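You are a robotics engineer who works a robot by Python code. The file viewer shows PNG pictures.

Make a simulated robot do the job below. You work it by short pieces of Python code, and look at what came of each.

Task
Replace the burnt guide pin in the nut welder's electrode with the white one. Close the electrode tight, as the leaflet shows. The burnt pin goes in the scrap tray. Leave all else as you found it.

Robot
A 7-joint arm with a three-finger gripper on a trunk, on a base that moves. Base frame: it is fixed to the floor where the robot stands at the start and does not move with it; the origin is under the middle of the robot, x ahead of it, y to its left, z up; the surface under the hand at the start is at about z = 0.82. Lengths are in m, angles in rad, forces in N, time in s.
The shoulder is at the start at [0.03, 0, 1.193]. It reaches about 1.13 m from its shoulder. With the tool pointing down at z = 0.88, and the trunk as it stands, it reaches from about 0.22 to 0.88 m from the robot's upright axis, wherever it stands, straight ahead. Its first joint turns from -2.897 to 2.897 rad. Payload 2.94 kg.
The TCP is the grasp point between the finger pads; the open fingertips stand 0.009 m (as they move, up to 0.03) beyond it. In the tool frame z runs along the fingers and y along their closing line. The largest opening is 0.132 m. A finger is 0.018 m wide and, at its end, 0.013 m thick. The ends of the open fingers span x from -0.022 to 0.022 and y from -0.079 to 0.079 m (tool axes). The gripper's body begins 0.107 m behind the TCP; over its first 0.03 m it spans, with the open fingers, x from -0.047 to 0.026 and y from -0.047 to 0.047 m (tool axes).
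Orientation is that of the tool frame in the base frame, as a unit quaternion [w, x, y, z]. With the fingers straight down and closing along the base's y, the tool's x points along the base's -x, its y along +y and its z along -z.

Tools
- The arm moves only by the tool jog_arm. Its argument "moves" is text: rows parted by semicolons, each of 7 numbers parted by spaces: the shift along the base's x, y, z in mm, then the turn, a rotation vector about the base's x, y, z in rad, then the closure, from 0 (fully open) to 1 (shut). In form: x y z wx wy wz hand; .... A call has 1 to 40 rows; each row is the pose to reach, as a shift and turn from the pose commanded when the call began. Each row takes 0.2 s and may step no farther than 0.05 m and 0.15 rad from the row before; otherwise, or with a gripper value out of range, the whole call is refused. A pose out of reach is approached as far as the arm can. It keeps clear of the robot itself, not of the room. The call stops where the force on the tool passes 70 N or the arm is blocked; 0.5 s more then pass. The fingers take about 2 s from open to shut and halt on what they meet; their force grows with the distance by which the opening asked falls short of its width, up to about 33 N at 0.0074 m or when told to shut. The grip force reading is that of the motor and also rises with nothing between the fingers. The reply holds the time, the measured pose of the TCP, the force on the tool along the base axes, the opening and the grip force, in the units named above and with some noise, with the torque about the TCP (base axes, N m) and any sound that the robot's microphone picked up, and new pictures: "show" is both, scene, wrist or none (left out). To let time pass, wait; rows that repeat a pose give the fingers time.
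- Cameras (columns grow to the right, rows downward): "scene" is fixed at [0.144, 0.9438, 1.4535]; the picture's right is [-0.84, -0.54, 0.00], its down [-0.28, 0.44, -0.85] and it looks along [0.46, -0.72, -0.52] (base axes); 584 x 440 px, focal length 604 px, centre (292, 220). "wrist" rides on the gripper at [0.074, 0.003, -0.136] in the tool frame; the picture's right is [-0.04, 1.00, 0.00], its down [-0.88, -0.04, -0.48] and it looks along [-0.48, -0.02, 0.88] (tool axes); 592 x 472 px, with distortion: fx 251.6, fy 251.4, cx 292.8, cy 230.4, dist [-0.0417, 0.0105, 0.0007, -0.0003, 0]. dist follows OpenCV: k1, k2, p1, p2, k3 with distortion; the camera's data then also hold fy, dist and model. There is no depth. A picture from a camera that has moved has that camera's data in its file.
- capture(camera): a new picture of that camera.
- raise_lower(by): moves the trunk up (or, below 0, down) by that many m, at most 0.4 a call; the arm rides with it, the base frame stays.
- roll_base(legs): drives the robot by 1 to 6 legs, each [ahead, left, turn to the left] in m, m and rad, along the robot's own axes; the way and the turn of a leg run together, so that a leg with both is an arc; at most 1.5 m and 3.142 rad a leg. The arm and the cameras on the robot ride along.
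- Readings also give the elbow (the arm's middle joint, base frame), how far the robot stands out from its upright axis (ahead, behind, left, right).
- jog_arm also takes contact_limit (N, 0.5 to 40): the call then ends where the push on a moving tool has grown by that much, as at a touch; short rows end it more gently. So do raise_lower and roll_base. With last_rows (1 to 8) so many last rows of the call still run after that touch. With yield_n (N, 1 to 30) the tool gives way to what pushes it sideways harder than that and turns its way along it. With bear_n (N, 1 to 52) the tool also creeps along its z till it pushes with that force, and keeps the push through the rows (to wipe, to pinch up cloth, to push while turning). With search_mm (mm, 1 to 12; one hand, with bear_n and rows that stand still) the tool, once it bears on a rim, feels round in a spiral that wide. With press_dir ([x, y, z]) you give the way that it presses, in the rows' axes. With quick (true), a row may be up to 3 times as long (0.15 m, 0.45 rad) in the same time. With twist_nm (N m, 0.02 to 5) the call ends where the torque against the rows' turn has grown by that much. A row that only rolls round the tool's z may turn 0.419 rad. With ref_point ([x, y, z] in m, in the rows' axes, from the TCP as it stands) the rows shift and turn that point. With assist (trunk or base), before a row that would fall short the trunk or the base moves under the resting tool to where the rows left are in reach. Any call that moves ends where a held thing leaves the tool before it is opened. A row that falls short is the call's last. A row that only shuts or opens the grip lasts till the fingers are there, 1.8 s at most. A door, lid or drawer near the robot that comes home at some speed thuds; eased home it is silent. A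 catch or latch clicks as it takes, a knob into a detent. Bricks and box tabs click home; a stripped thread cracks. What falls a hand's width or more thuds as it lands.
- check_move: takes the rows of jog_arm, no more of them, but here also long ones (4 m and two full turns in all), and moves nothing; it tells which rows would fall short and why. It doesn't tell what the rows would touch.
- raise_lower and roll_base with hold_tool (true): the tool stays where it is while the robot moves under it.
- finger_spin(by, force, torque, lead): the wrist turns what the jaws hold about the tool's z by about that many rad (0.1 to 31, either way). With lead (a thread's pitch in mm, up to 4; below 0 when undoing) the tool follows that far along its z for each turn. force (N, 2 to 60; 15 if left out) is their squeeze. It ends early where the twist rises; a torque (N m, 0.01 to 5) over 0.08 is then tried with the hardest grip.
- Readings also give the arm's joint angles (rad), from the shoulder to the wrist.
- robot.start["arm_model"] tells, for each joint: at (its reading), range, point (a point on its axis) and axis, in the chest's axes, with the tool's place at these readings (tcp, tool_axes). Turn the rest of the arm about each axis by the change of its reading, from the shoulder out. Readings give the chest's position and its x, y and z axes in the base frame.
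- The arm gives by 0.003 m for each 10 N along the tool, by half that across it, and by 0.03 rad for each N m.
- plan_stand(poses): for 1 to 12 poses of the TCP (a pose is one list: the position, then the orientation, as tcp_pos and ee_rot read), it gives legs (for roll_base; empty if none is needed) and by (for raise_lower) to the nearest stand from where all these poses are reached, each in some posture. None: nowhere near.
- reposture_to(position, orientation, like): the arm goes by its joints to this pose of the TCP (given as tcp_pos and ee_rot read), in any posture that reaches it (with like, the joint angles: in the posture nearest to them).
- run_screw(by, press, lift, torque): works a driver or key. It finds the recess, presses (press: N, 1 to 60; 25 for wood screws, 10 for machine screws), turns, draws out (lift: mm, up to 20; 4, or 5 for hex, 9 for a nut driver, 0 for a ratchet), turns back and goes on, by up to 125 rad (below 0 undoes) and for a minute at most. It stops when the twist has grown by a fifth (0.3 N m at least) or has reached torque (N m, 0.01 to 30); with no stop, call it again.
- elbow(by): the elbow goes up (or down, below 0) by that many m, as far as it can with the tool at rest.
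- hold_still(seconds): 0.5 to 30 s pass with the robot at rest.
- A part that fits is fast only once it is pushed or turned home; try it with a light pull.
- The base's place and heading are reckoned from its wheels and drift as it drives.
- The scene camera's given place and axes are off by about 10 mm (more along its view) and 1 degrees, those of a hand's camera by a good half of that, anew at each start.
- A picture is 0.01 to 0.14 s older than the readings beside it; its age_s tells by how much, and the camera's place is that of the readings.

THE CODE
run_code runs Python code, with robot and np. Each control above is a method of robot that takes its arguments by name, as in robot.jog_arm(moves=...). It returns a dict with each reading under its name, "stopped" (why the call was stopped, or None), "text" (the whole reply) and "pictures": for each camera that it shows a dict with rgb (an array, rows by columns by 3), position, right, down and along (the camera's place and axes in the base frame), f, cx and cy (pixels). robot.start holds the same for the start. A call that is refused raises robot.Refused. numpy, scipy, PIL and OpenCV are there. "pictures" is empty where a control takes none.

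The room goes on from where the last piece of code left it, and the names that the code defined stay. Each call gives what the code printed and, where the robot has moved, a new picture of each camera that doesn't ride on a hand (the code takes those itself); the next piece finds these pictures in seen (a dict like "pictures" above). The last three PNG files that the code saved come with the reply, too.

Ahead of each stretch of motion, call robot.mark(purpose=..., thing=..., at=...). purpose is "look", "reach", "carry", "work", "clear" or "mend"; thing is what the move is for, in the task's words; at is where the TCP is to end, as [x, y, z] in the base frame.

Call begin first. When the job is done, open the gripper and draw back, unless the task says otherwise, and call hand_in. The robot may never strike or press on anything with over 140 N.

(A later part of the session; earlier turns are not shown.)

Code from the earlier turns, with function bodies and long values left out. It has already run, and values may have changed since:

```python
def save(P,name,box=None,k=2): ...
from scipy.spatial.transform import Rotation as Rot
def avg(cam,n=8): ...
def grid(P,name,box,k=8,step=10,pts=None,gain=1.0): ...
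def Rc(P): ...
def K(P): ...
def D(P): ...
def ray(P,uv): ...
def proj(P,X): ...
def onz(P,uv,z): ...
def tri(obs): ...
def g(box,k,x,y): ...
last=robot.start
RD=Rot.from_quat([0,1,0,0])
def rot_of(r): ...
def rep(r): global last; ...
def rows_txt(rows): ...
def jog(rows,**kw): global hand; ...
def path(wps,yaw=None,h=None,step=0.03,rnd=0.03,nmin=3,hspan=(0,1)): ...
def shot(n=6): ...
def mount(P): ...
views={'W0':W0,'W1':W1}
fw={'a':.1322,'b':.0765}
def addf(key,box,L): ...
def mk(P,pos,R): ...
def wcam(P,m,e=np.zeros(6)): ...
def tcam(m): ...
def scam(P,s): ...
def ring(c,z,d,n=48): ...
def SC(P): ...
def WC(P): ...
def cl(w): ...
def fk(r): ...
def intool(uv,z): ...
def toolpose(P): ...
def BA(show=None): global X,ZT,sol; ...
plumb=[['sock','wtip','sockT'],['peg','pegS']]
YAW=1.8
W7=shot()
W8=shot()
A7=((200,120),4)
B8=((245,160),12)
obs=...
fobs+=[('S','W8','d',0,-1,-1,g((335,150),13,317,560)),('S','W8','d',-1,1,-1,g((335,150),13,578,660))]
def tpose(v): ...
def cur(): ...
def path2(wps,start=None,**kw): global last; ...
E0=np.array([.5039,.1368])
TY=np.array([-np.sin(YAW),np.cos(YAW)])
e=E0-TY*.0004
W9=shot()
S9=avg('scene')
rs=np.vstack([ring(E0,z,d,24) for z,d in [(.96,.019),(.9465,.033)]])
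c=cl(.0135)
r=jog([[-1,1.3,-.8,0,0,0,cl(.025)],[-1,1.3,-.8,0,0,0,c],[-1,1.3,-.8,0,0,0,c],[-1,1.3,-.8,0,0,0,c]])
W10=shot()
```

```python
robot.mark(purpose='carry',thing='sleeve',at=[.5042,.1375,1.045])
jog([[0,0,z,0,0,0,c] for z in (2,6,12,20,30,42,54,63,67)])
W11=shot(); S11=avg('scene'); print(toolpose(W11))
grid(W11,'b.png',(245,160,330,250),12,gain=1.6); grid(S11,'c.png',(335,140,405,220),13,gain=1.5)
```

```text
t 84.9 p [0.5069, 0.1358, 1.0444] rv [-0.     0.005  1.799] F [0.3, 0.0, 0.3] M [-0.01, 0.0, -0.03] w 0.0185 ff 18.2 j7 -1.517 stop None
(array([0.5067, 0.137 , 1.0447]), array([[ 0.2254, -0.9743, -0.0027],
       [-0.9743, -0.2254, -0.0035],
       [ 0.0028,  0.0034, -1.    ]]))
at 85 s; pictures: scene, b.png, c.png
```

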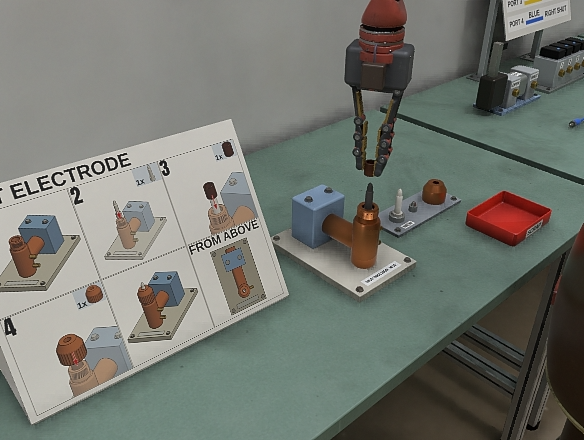

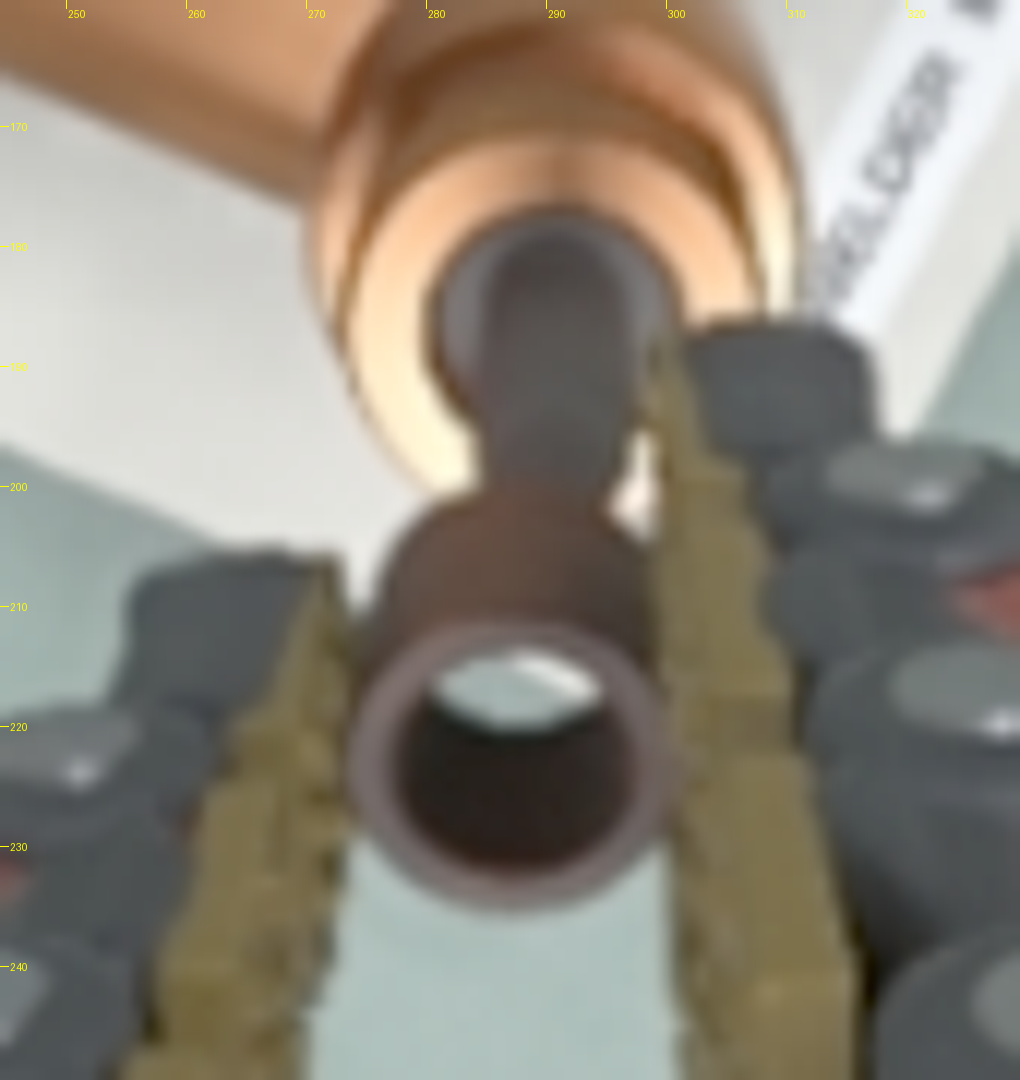

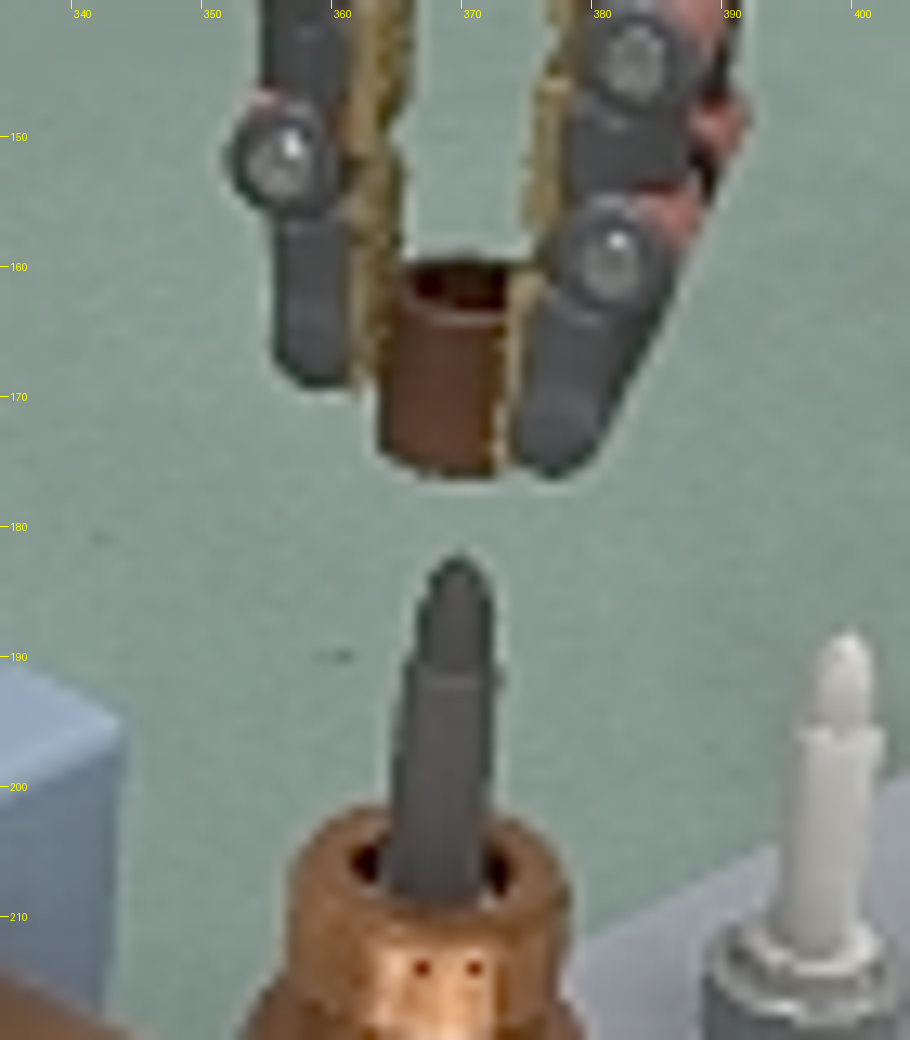

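```python
print('sleeve in tool',intool(g(*B8,514,765),.0178))
G0=X['pegS'][:2].copy(); e=G0-TY*.0005
robot.mark(purpose='carry',thing='sleeve',at=[*e,0.879])
jog(path2([[.506,.07,1.04],[*e,.975],[*e,.897]],yaw=YAW,step=.04,rnd=.05))
W12=shot(); S12=avg('scene'); print(toolpose(W12))
rg=np.vstack([ring(G0,z,d,24) for z,d in [(.8248,.017),(.8375,.017)]])
grid(W12,'b.png',(245,160,330,250),12,gain=1.6,pts=proj(WC(W12),rg)); grid(S12,'c.png',(380,160,450,230),13,gain=1.5); save(W12,'a.png',(150,60,450,360),3)
```

```text
sleeve in tool [-0.0004  0.0005  0.0178]
t 87.8 p [0.5051, -0.0922, 0.8972] rv [0.002 0.002 1.799] F [0.2, 0.1, 0.5] M [0.0, 0.0, 0.0] w 0.0185 ff 19.1 j7 -1.993 stop None
(array([ 0.5051, -0.0921,  0.8976]), array([[ 0.2266, -0.974 , -0.0021],
       [-0.974 , -0.2266, -0.0015],
       [ 0.001 ,  0.0024, -1.    ]]))
at 88 s; pictures: scene, b.png, c.png, a.png
```

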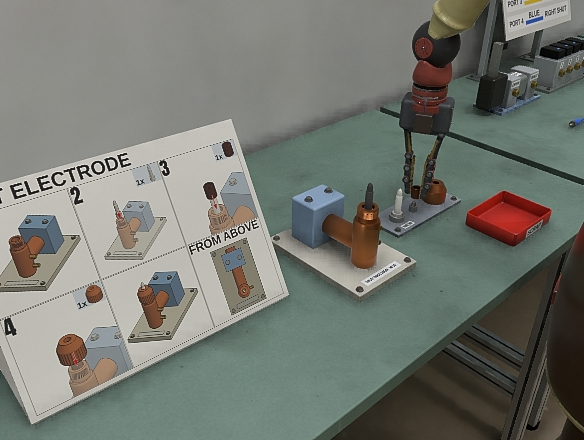

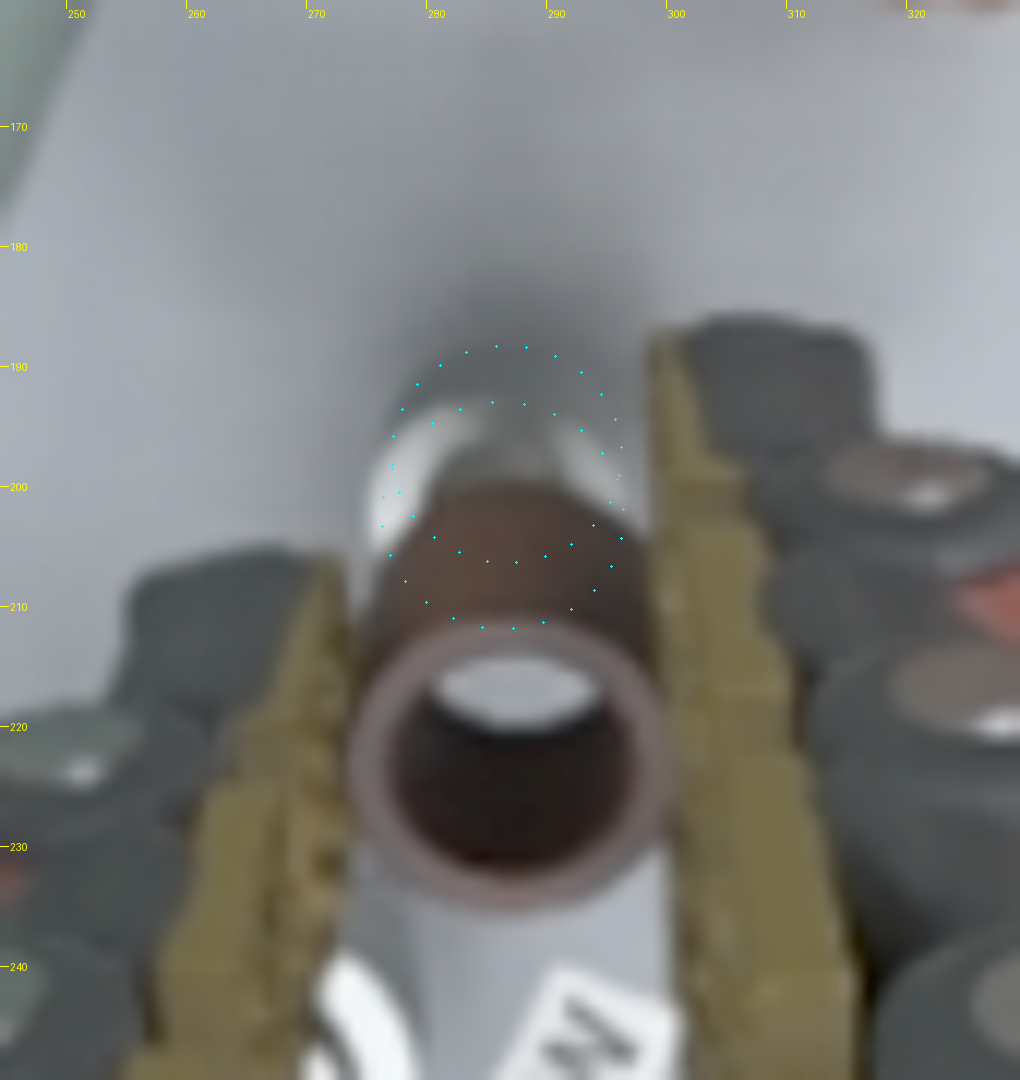

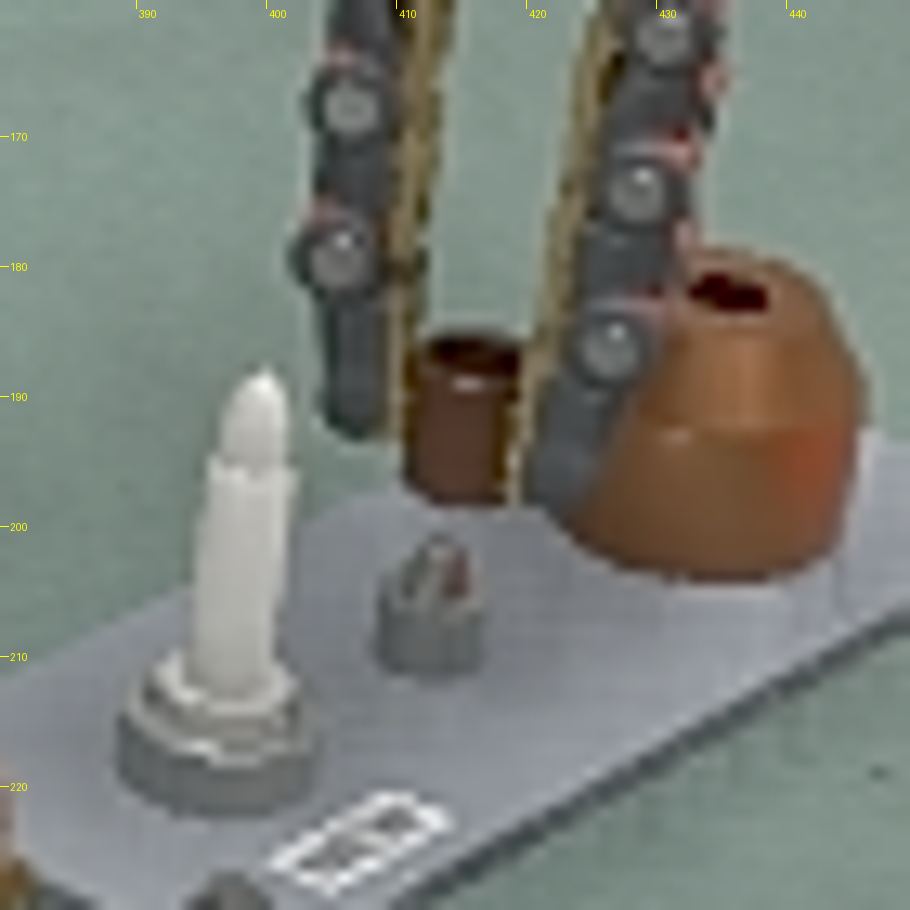

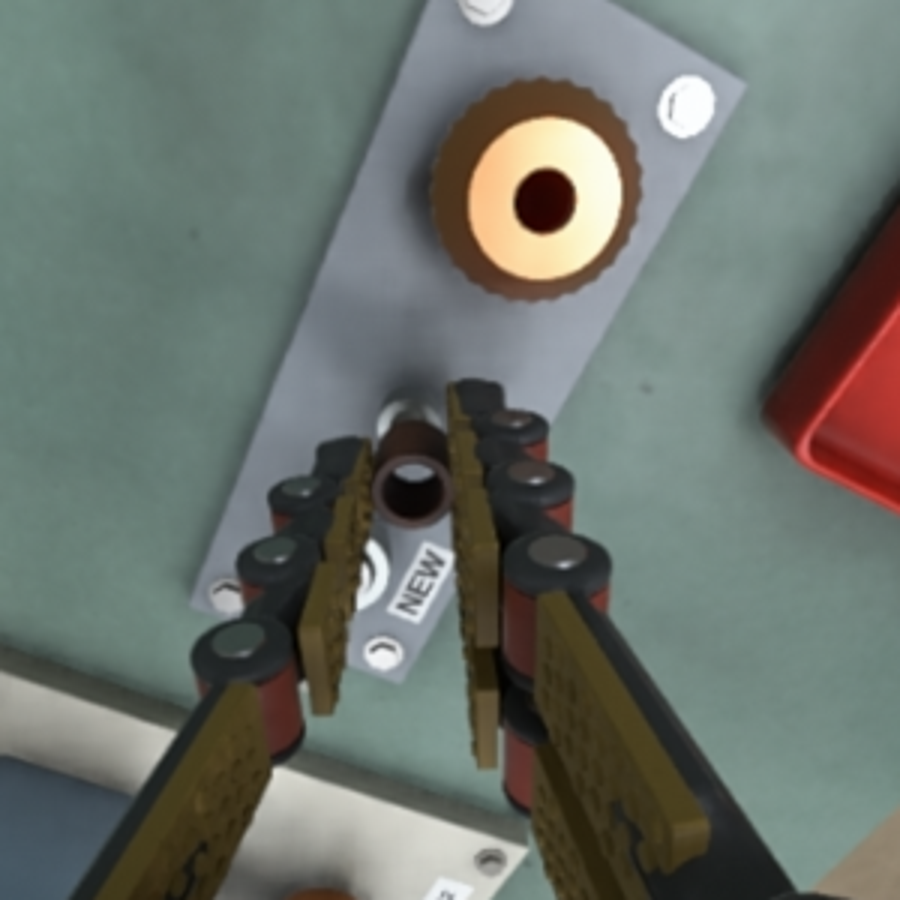

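```python
r=jog([[.8,.7,-3,0,0,0,c],[1.4,1.3,-7,0,0,0,c]]+[[1.4,1.3,-z,0,0,0,c] for z in (11,14,16.5,18,19,20,21,22)],contact_limit=3)
W13=shot(); S13=avg('scene'); print(toolpose(W13))
grid(W13,'b.png',(245,160,330,250),12,gain=1.6,pts=proj(WC(W13),rg)); grid(S13,'c.png',(380,160,450,230),13,gain=1.5)
```

```text
t 90.3 p [0.505, -0.0903, 0.8772] rv [0.002 0.002 1.799] F [0.3, 1.0, 1.5] M [-0.01, 0.01, 0.0] w 0.0185 ff 18.7 j7 -1.99 stop stopped in row 10: the force on the tool changed by as much as was asked; the commanded pose now lies on the row's line, as far along as the tool got
(array([ 0.5045, -0.0898,  0.8768]), array([[ 0.2266, -0.974 , -0.0024],
       [-0.974 , -0.2266, -0.0007],
       [ 0.0001,  0.0025, -1.    ]]))
at 90 s; pictures: scene, b.png, c.png
```

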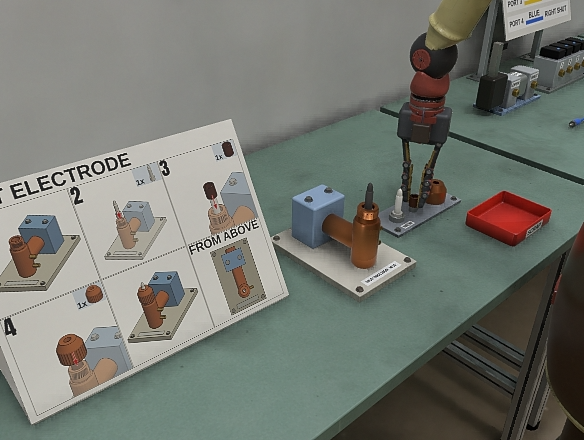

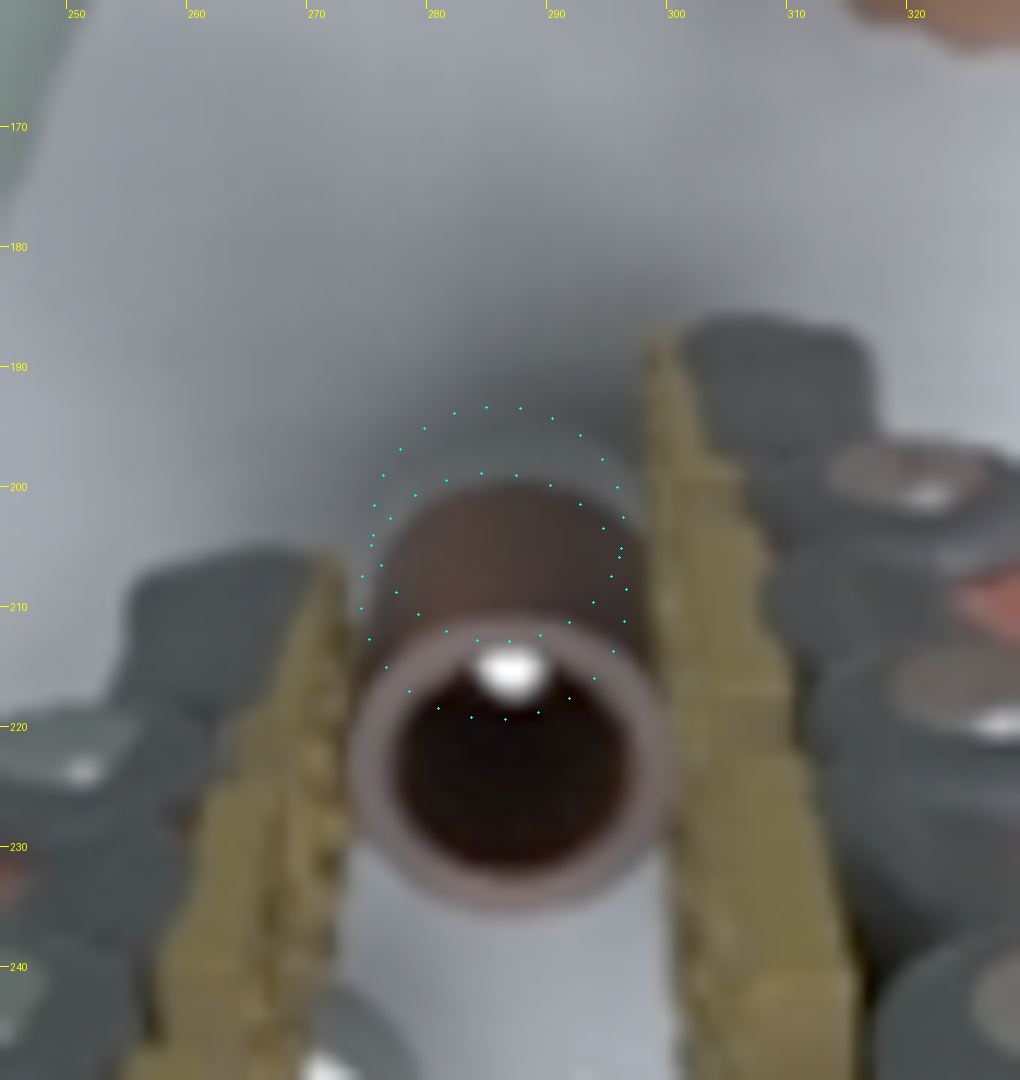

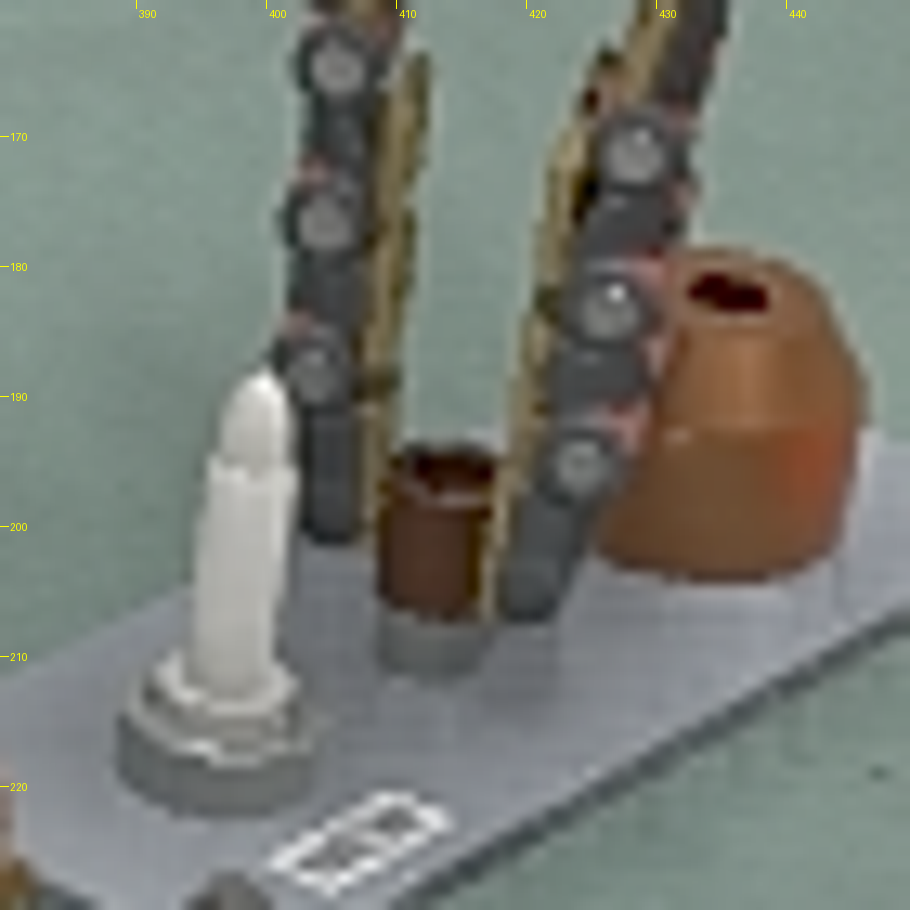

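```python
SLVREST=toolpose(W13)[0]
robot.mark(purpose='clear',thing='sleeve',at=[.505,-.09,0.94])
jog([[0,0,0,0,0,0,cl(.031)]])
t0=(cur()[0]+SLVREST)/2
e=E0-TY*.0007
robot.mark(purpose='reach',thing='burnt guide pin',at=[*e,0.979])
jog(path2([[*t0[:2],.99],[.504,.08,1.045],[*e,1.045],[*e,.985]],start=(t0,cur()[1]),yaw=YAW,h=cl(.027),step=.04,rnd=.04,hspan=(.4,.7)))
W14=shot(); S14=avg('scene'); print(toolpose(W14))
rs=np.vstack([ring(E0,z,d,24) for z,d in [(.974,.0128),(.9465,.033),(.9465,.0215)]])
grid(W14,'b.png',(245,170,330,260),12,gain=1.6,pts=proj(WC(W14),rs)); grid(S14,'c.png',(335,150,445,230),9,gain=1.5)
```

```text
t 91.2 p [0.5058, -0.0896, 0.8762] rv [-0.002 -0.005  1.802] F [-0.5, -0.8, 0.8] M [0.03, 0.0, 0.02] w 0.0306 ff 0.1 j7 -2.004 stop None
t 94.6 p [0.5067, 0.1396, 0.9852] rv [0.005 0.002 1.799] F [0.6, 0.2, -0.3] M [0.0, -0.06, -0.02] w 0.0282 ff 0.1 j7 -1.522 stop None
(array([0.5069, 0.1391, 0.9858]), array([[ 0.226 , -0.9741, -0.005 ],
       [-0.9741, -0.226 ,  0.0008],
       [-0.0019,  0.0047, -1.    ]]))
at 95 s; pictures: scene, b.png, c.png
```

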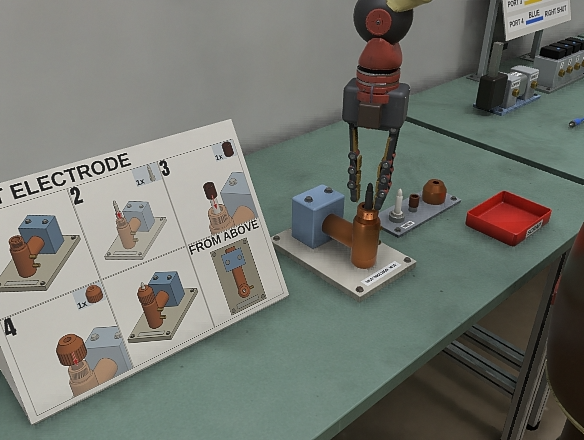

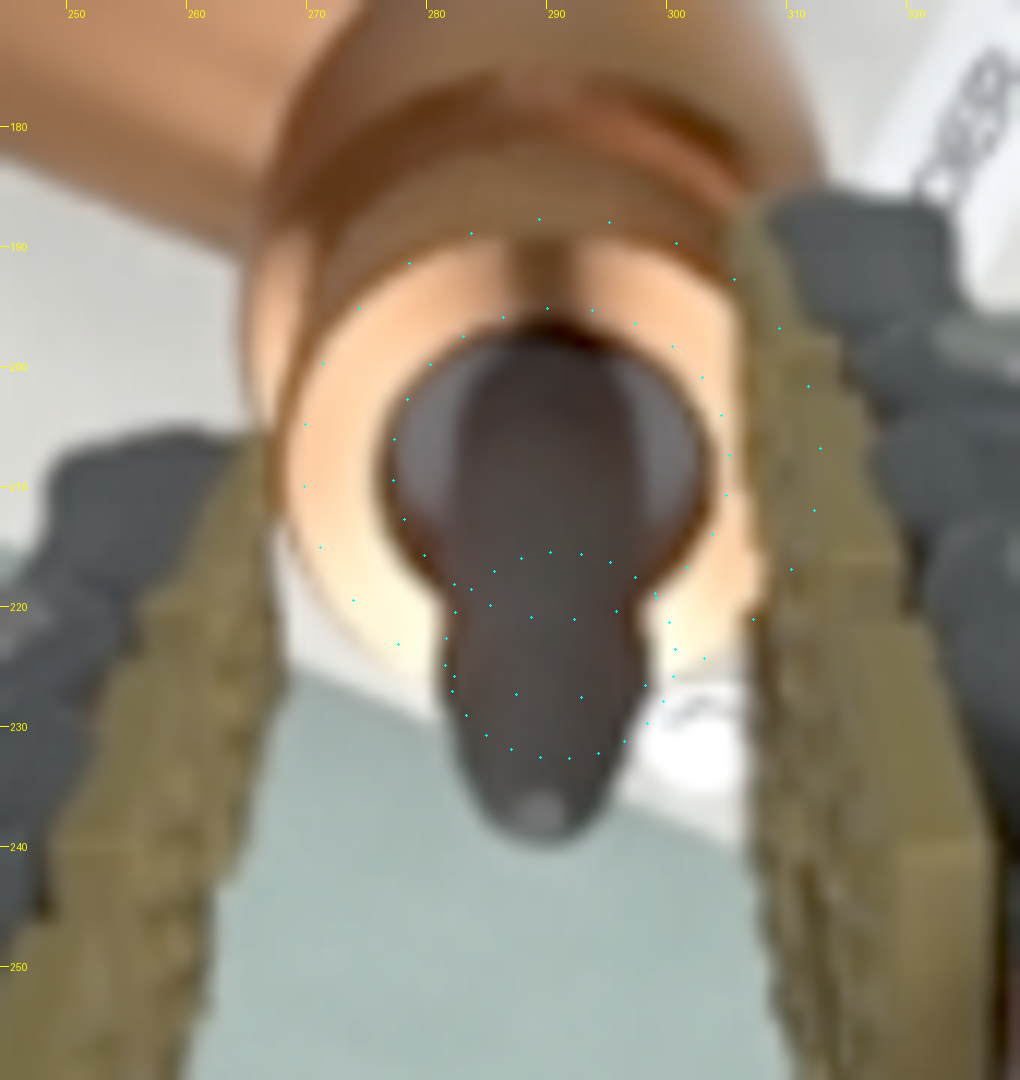

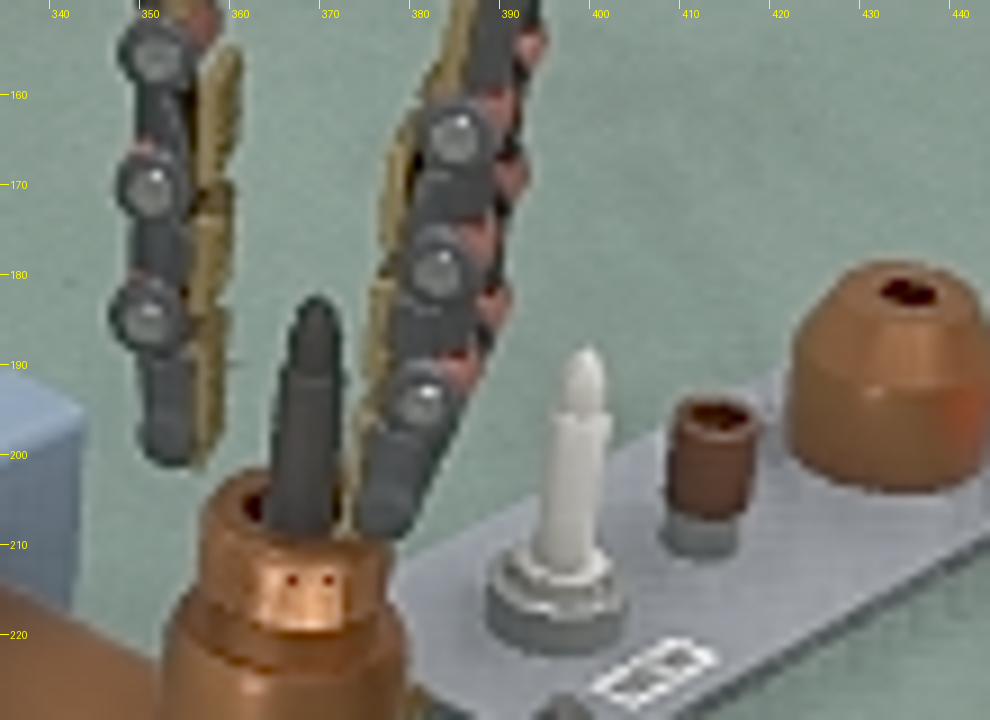

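```python
B9=((245,170),12)
t,R=toolpose(W14); p=intool(g(*B9,545,475),t[2]-.9465); d=R@(p-[0,.0007,0]); print(p,d)
dx,dy=d[:2]*1000
rv=((Rot.from_rotvec([0,0,YAW])*RD)*Rot.from_matrix(R).inv()).as_rotvec()*.7; print(rv)
cp=cl(.006)
r=jog([[dx*.6,dy*.6,-3,*rv,cl(.025)],[dx,dy,-6.5,*rv,cl(.021)],[dx,dy,-6.5,*rv,cp],[dx,dy,-6.5,*rv,cp],[dx,dy,-6.5,*rv,cp]]); print(r.get('mean force'))
W15=shot(); print(toolpose(W15)); PIN_IN=toolpose(W15)[0]
grid(W15,'b.png',(245,170,330,260),12,gain=1.6,pts=proj(WC(W15),rs))
```

```text
[0.0012 0.0022 0.0393] [-0.0013 -0.0015 -0.0393]
[-0.0006 -0.0035  0.0008]
t 96.5 p [0.5046, 0.1369, 0.9784] rv [ 0.005 -0.002  1.802] F [-0.5, 0.3, 0.1] M [0.05, 0.02, 0.02] w 0.0112 ff 17.8 j7 -1.529 stop None
[0.01, 0.49, 0.28]
(array([0.5049, 0.1366, 0.9785]), array([[ 0.2277, -0.9737, -0.0009],
       [-0.9737, -0.2277,  0.0026],
       [-0.0027,  0.0003, -1.    ]]))
at 97 s; pictures: scene, b.png
```

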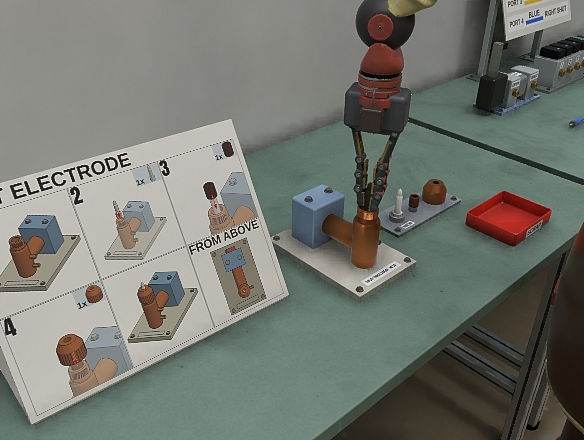

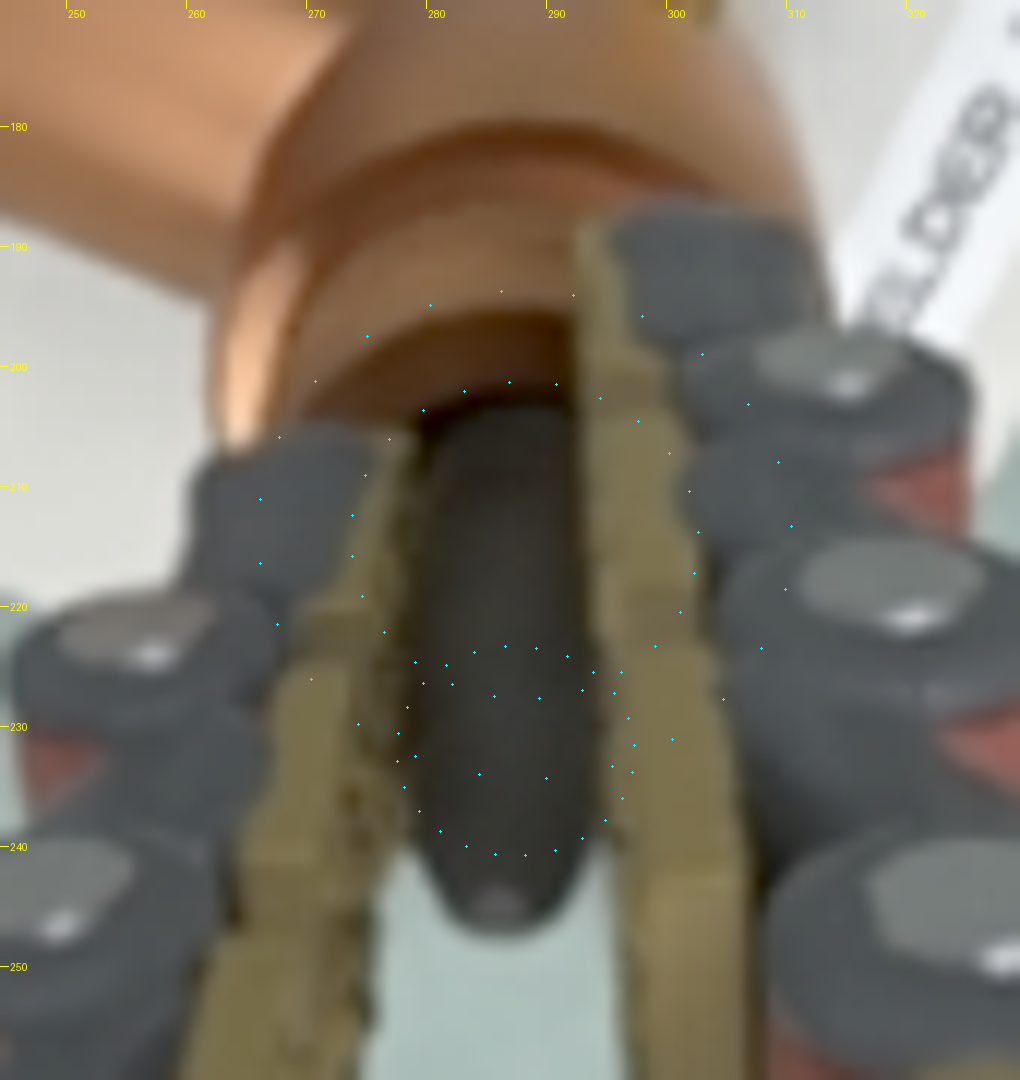

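```python
TC=np.mean([X['tray%d'%i] for i in (1,2,3,4)],0); print(TC)
robot.mark(purpose='carry',thing='burnt guide pin',at=[.5047,.1367,1.03])
jog([[0,0,z,0,0,0,cp] for z in (2,6,12,20,30,40,48,52)])
W16=shot(); S16=avg('scene'); print(toolpose(W16))
grid(W16,'b.png',(245,160,330,255),12,gain=1.8); grid(S16,'c.png',(335,140,405,220),13,gain=1.5)
```

```text
[ 0.3333 -0.1584  0.8475]
t 98.5 p [0.5047, 0.1358, 1.0319] rv [ 0.002 -0.002  1.802] F [-0.8, -0.1, -0.3] M [-0.01, -0.06, 0.01] w 0.0112 ff 18.1 j7 -1.525 stop None
(array([0.5042, 0.1363, 1.0316]), array([[ 0.2273, -0.9738, -0.0006],
       [-0.9738, -0.2273,  0.0024],
       [-0.0025,  0.0001, -1.    ]]))
at 98 s; pictures: scene, b.png, c.png
```

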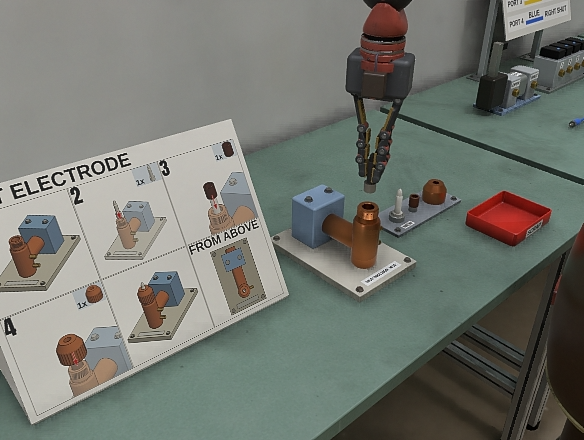

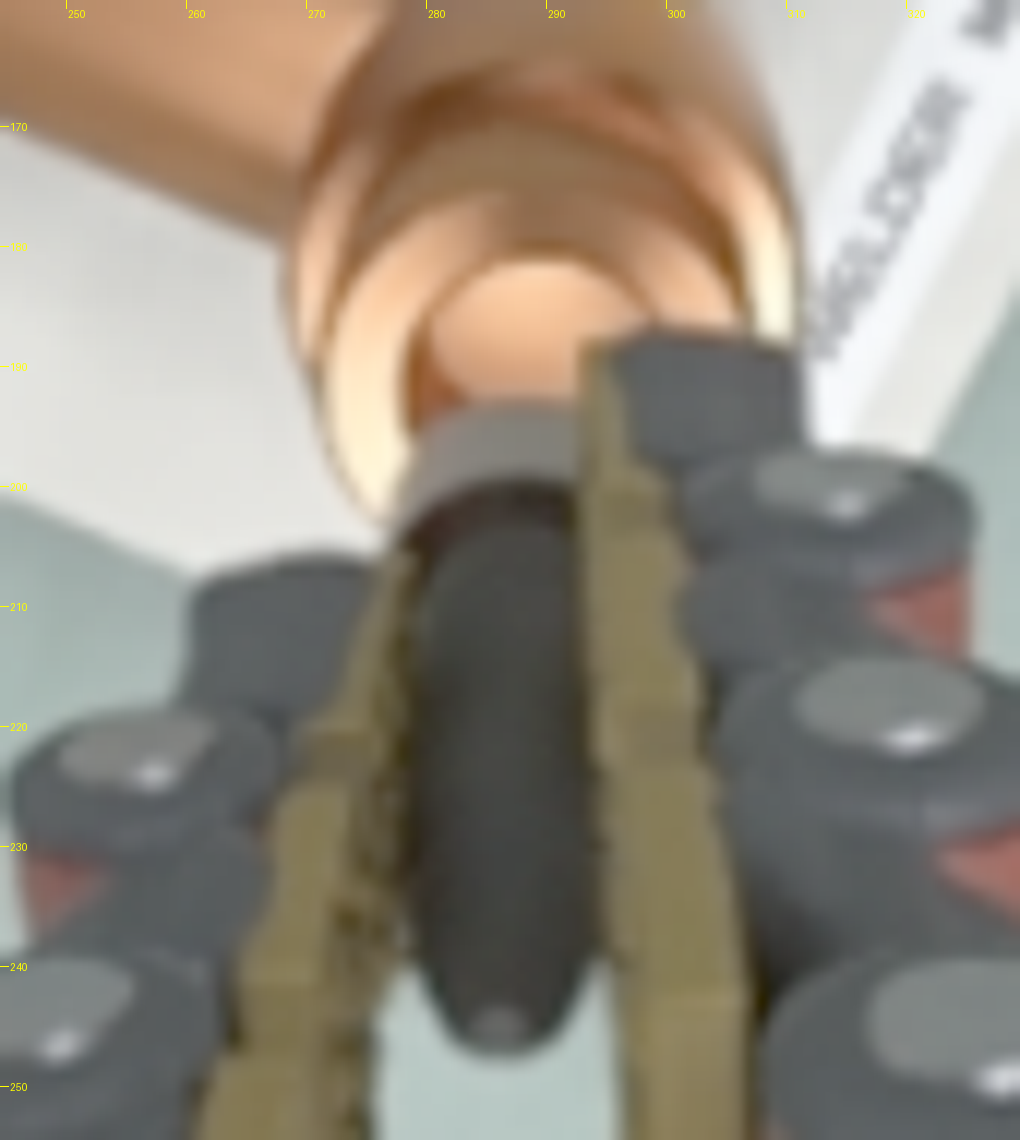

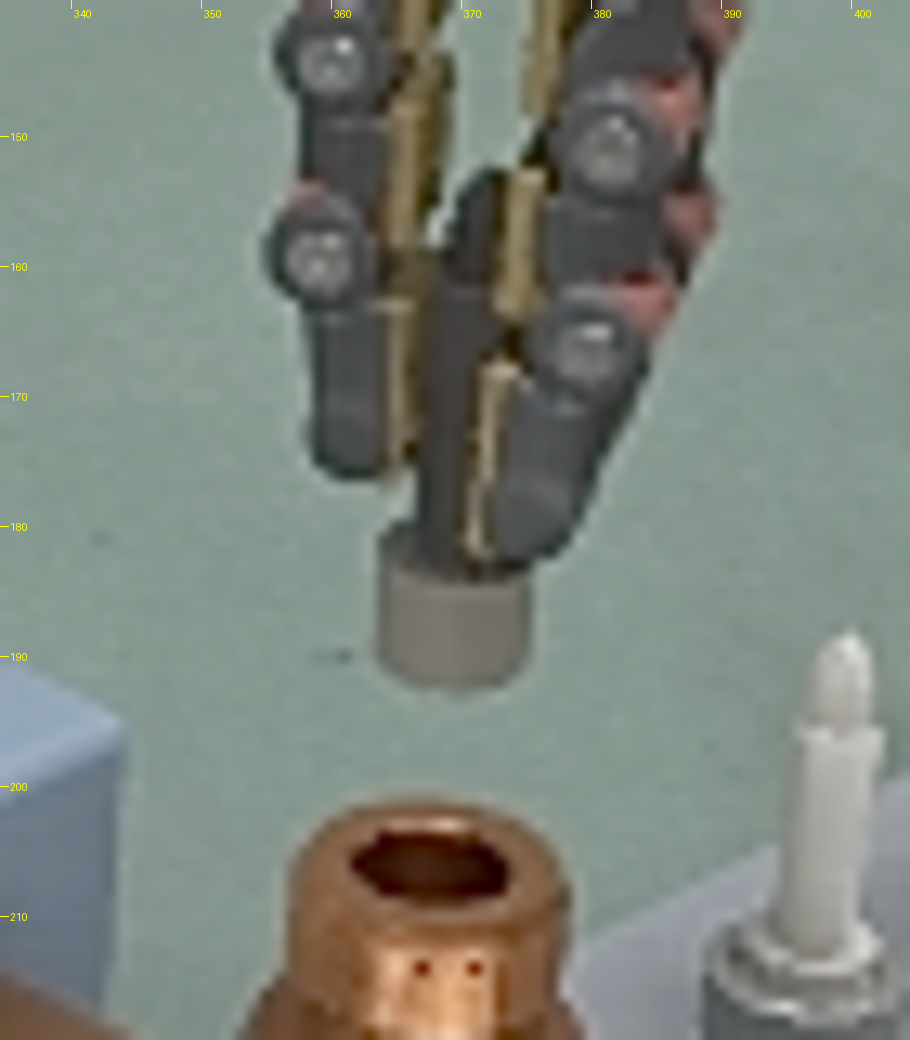

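```python
TP_=np.array([.342,-.152])
rows=path2([[.48,.09,1.03],[*TP_,.975],[*TP_,.887]],yaw=YAW,step=.04,rnd=.05)
ck=robot.check_move(moves=rows_txt(rows)); print(ck['text'])
robot.mark(purpose='carry',thing='burnt guide pin to the scrap tray',at=[*TP_,0.878])
jog(rows)
r=jog([[0,0,-z,0,0,0,cp] for z in (2.5,5,7,8.5,10,11,12,13,14,15)],contact_limit=2.5)
W17=shot(); S17=avg('scene'); print(toolpose(W17))
save(W17,'a.png'); grid(S17,'c.png',(455,160,565,255),9,gain=1.5)
```

```text
every row is in reach
t 102.5 p [0.3433, -0.1526, 0.8877] rv [-0.     0.002  1.802] F [-0.1, -0.5, -0.5] M [0.03, -0.01, -0.02] w 0.0112 ff 18.0 j7 -2.253 stop None
t 104.2 p [0.3424, -0.1532, 0.8776] rv [0.002 0.002 1.802] F [-0.6, 1.0, 3.4] M [0.05, 0.02, -0.02] w 0.0112 ff 17.7 j7 -2.258 stop stopped in row 6: the force on the tool changed by as much as was asked; the commanded pose now lies on the row's line, as far along as the tool got
(array([ 0.342 , -0.1528,  0.8777]), array([[ 0.2273, -0.9738, -0.0035],
       [-0.9738, -0.2273, -0.0009],
       [ 0.0001,  0.0036, -1.    ]]))
at 104 s; pictures: scene, a.png, c.png
```

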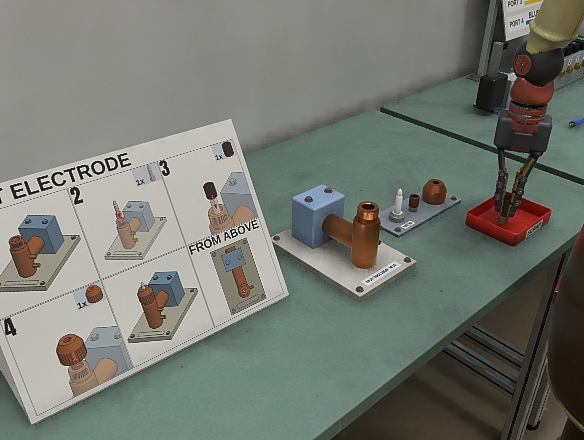

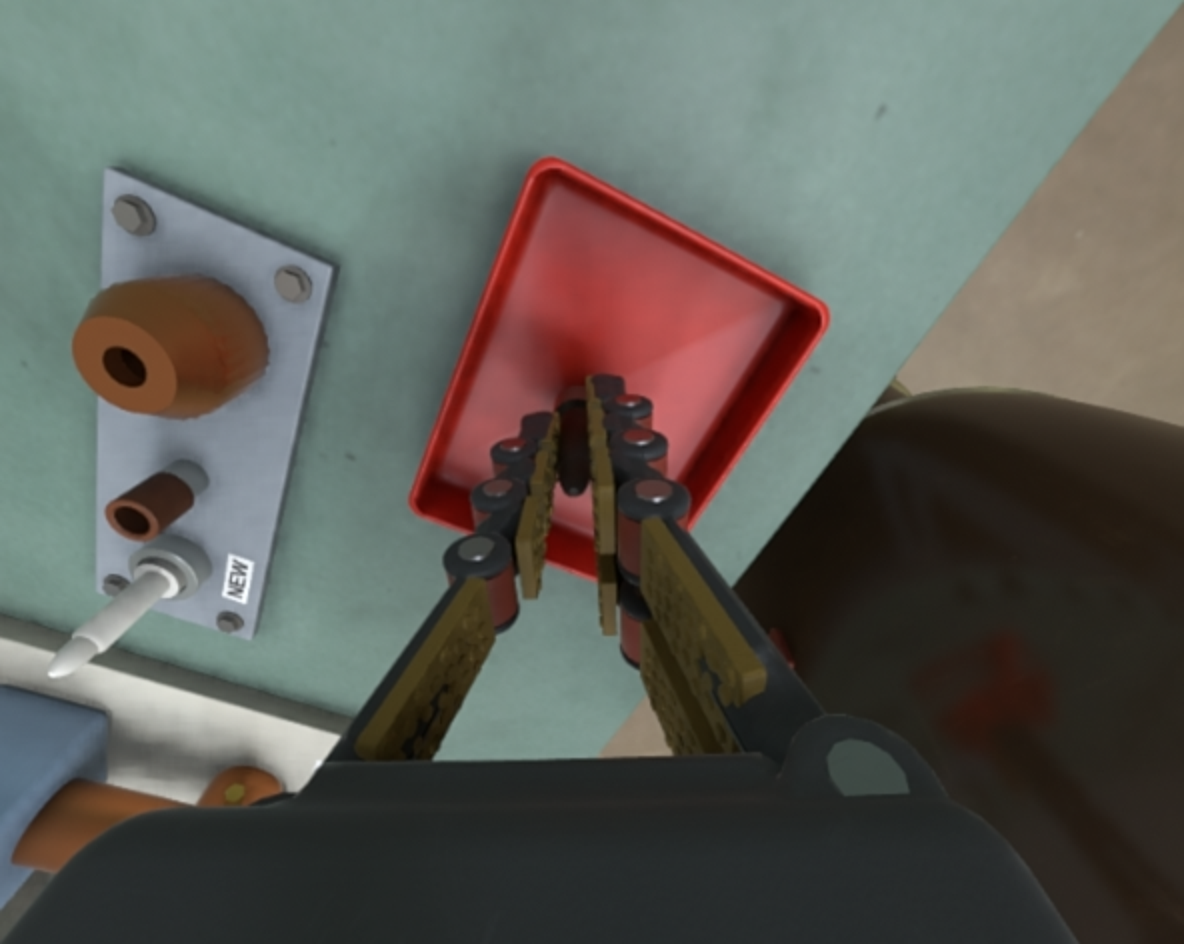

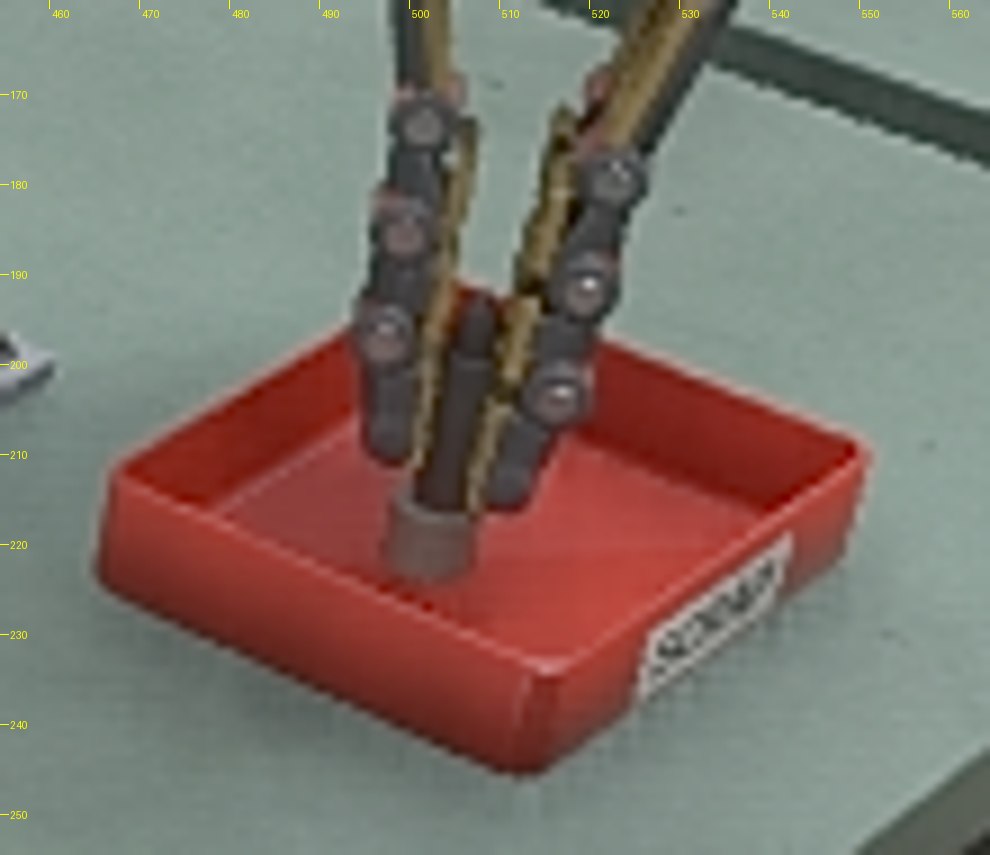

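```python
robot.mark(purpose='clear',thing='burnt guide pin',at=[.342,-.153,0.94])
jog([[0,0,.5,0,0,0,cp],[0,0,.5,0,0,0,cl(.029)]])
t0=(cur()[0]+toolpose(W17)[0])/2
N0=X['wtip'][:2].copy(); e=N0-TY*.0007
robot.mark(purpose='reach',thing='white guide pin',at=[*e,0.884])
jog(path2([[*t0[:2],.97],[*e,.97],[*e,.892]],start=(t0,cur()[1]),yaw=YAW,step=.04,rnd=.04))
W18=shot(); S18=avg('scene'); print(toolpose(W18))
rn=np.vstack([ring(N0,z,d,24) for z,d in [(.879,.0128),(.841,.019),(.8365,.030)]])
grid(W18,'b.png',(245,170,330,260),12,gain=1.,pts=proj(WC(W18),rn)); grid(S18,'c.png',(370,150,560,255),6,gain=1.3)
```

```text
t 105.0 p [0.3419, -0.153, 0.8793] rv [-0.007  0.007  1.799] F [-0.8, -1.2, -0.1] M [0.01, 0.0, -0.04] w 0.029 ff 0.0 j7 -2.238 stop None
t 108.6 p [0.5205, -0.0402, 0.8923] rv [-0.    -0.005  1.799] F [0.9, -1.8, 0.5] M [0.01, -0.02, -0.04] w 0.029 ff 0.1 j7 -1.892 stop None
(array([ 0.5202, -0.0399,  0.8924]), array([[ 0.2252, -0.9743,  0.0027],
       [-0.9743, -0.2252,  0.0024],
       [-0.0017, -0.0032, -1.    ]]))
at 109 s; pictures: scene, b.png, c.png
```

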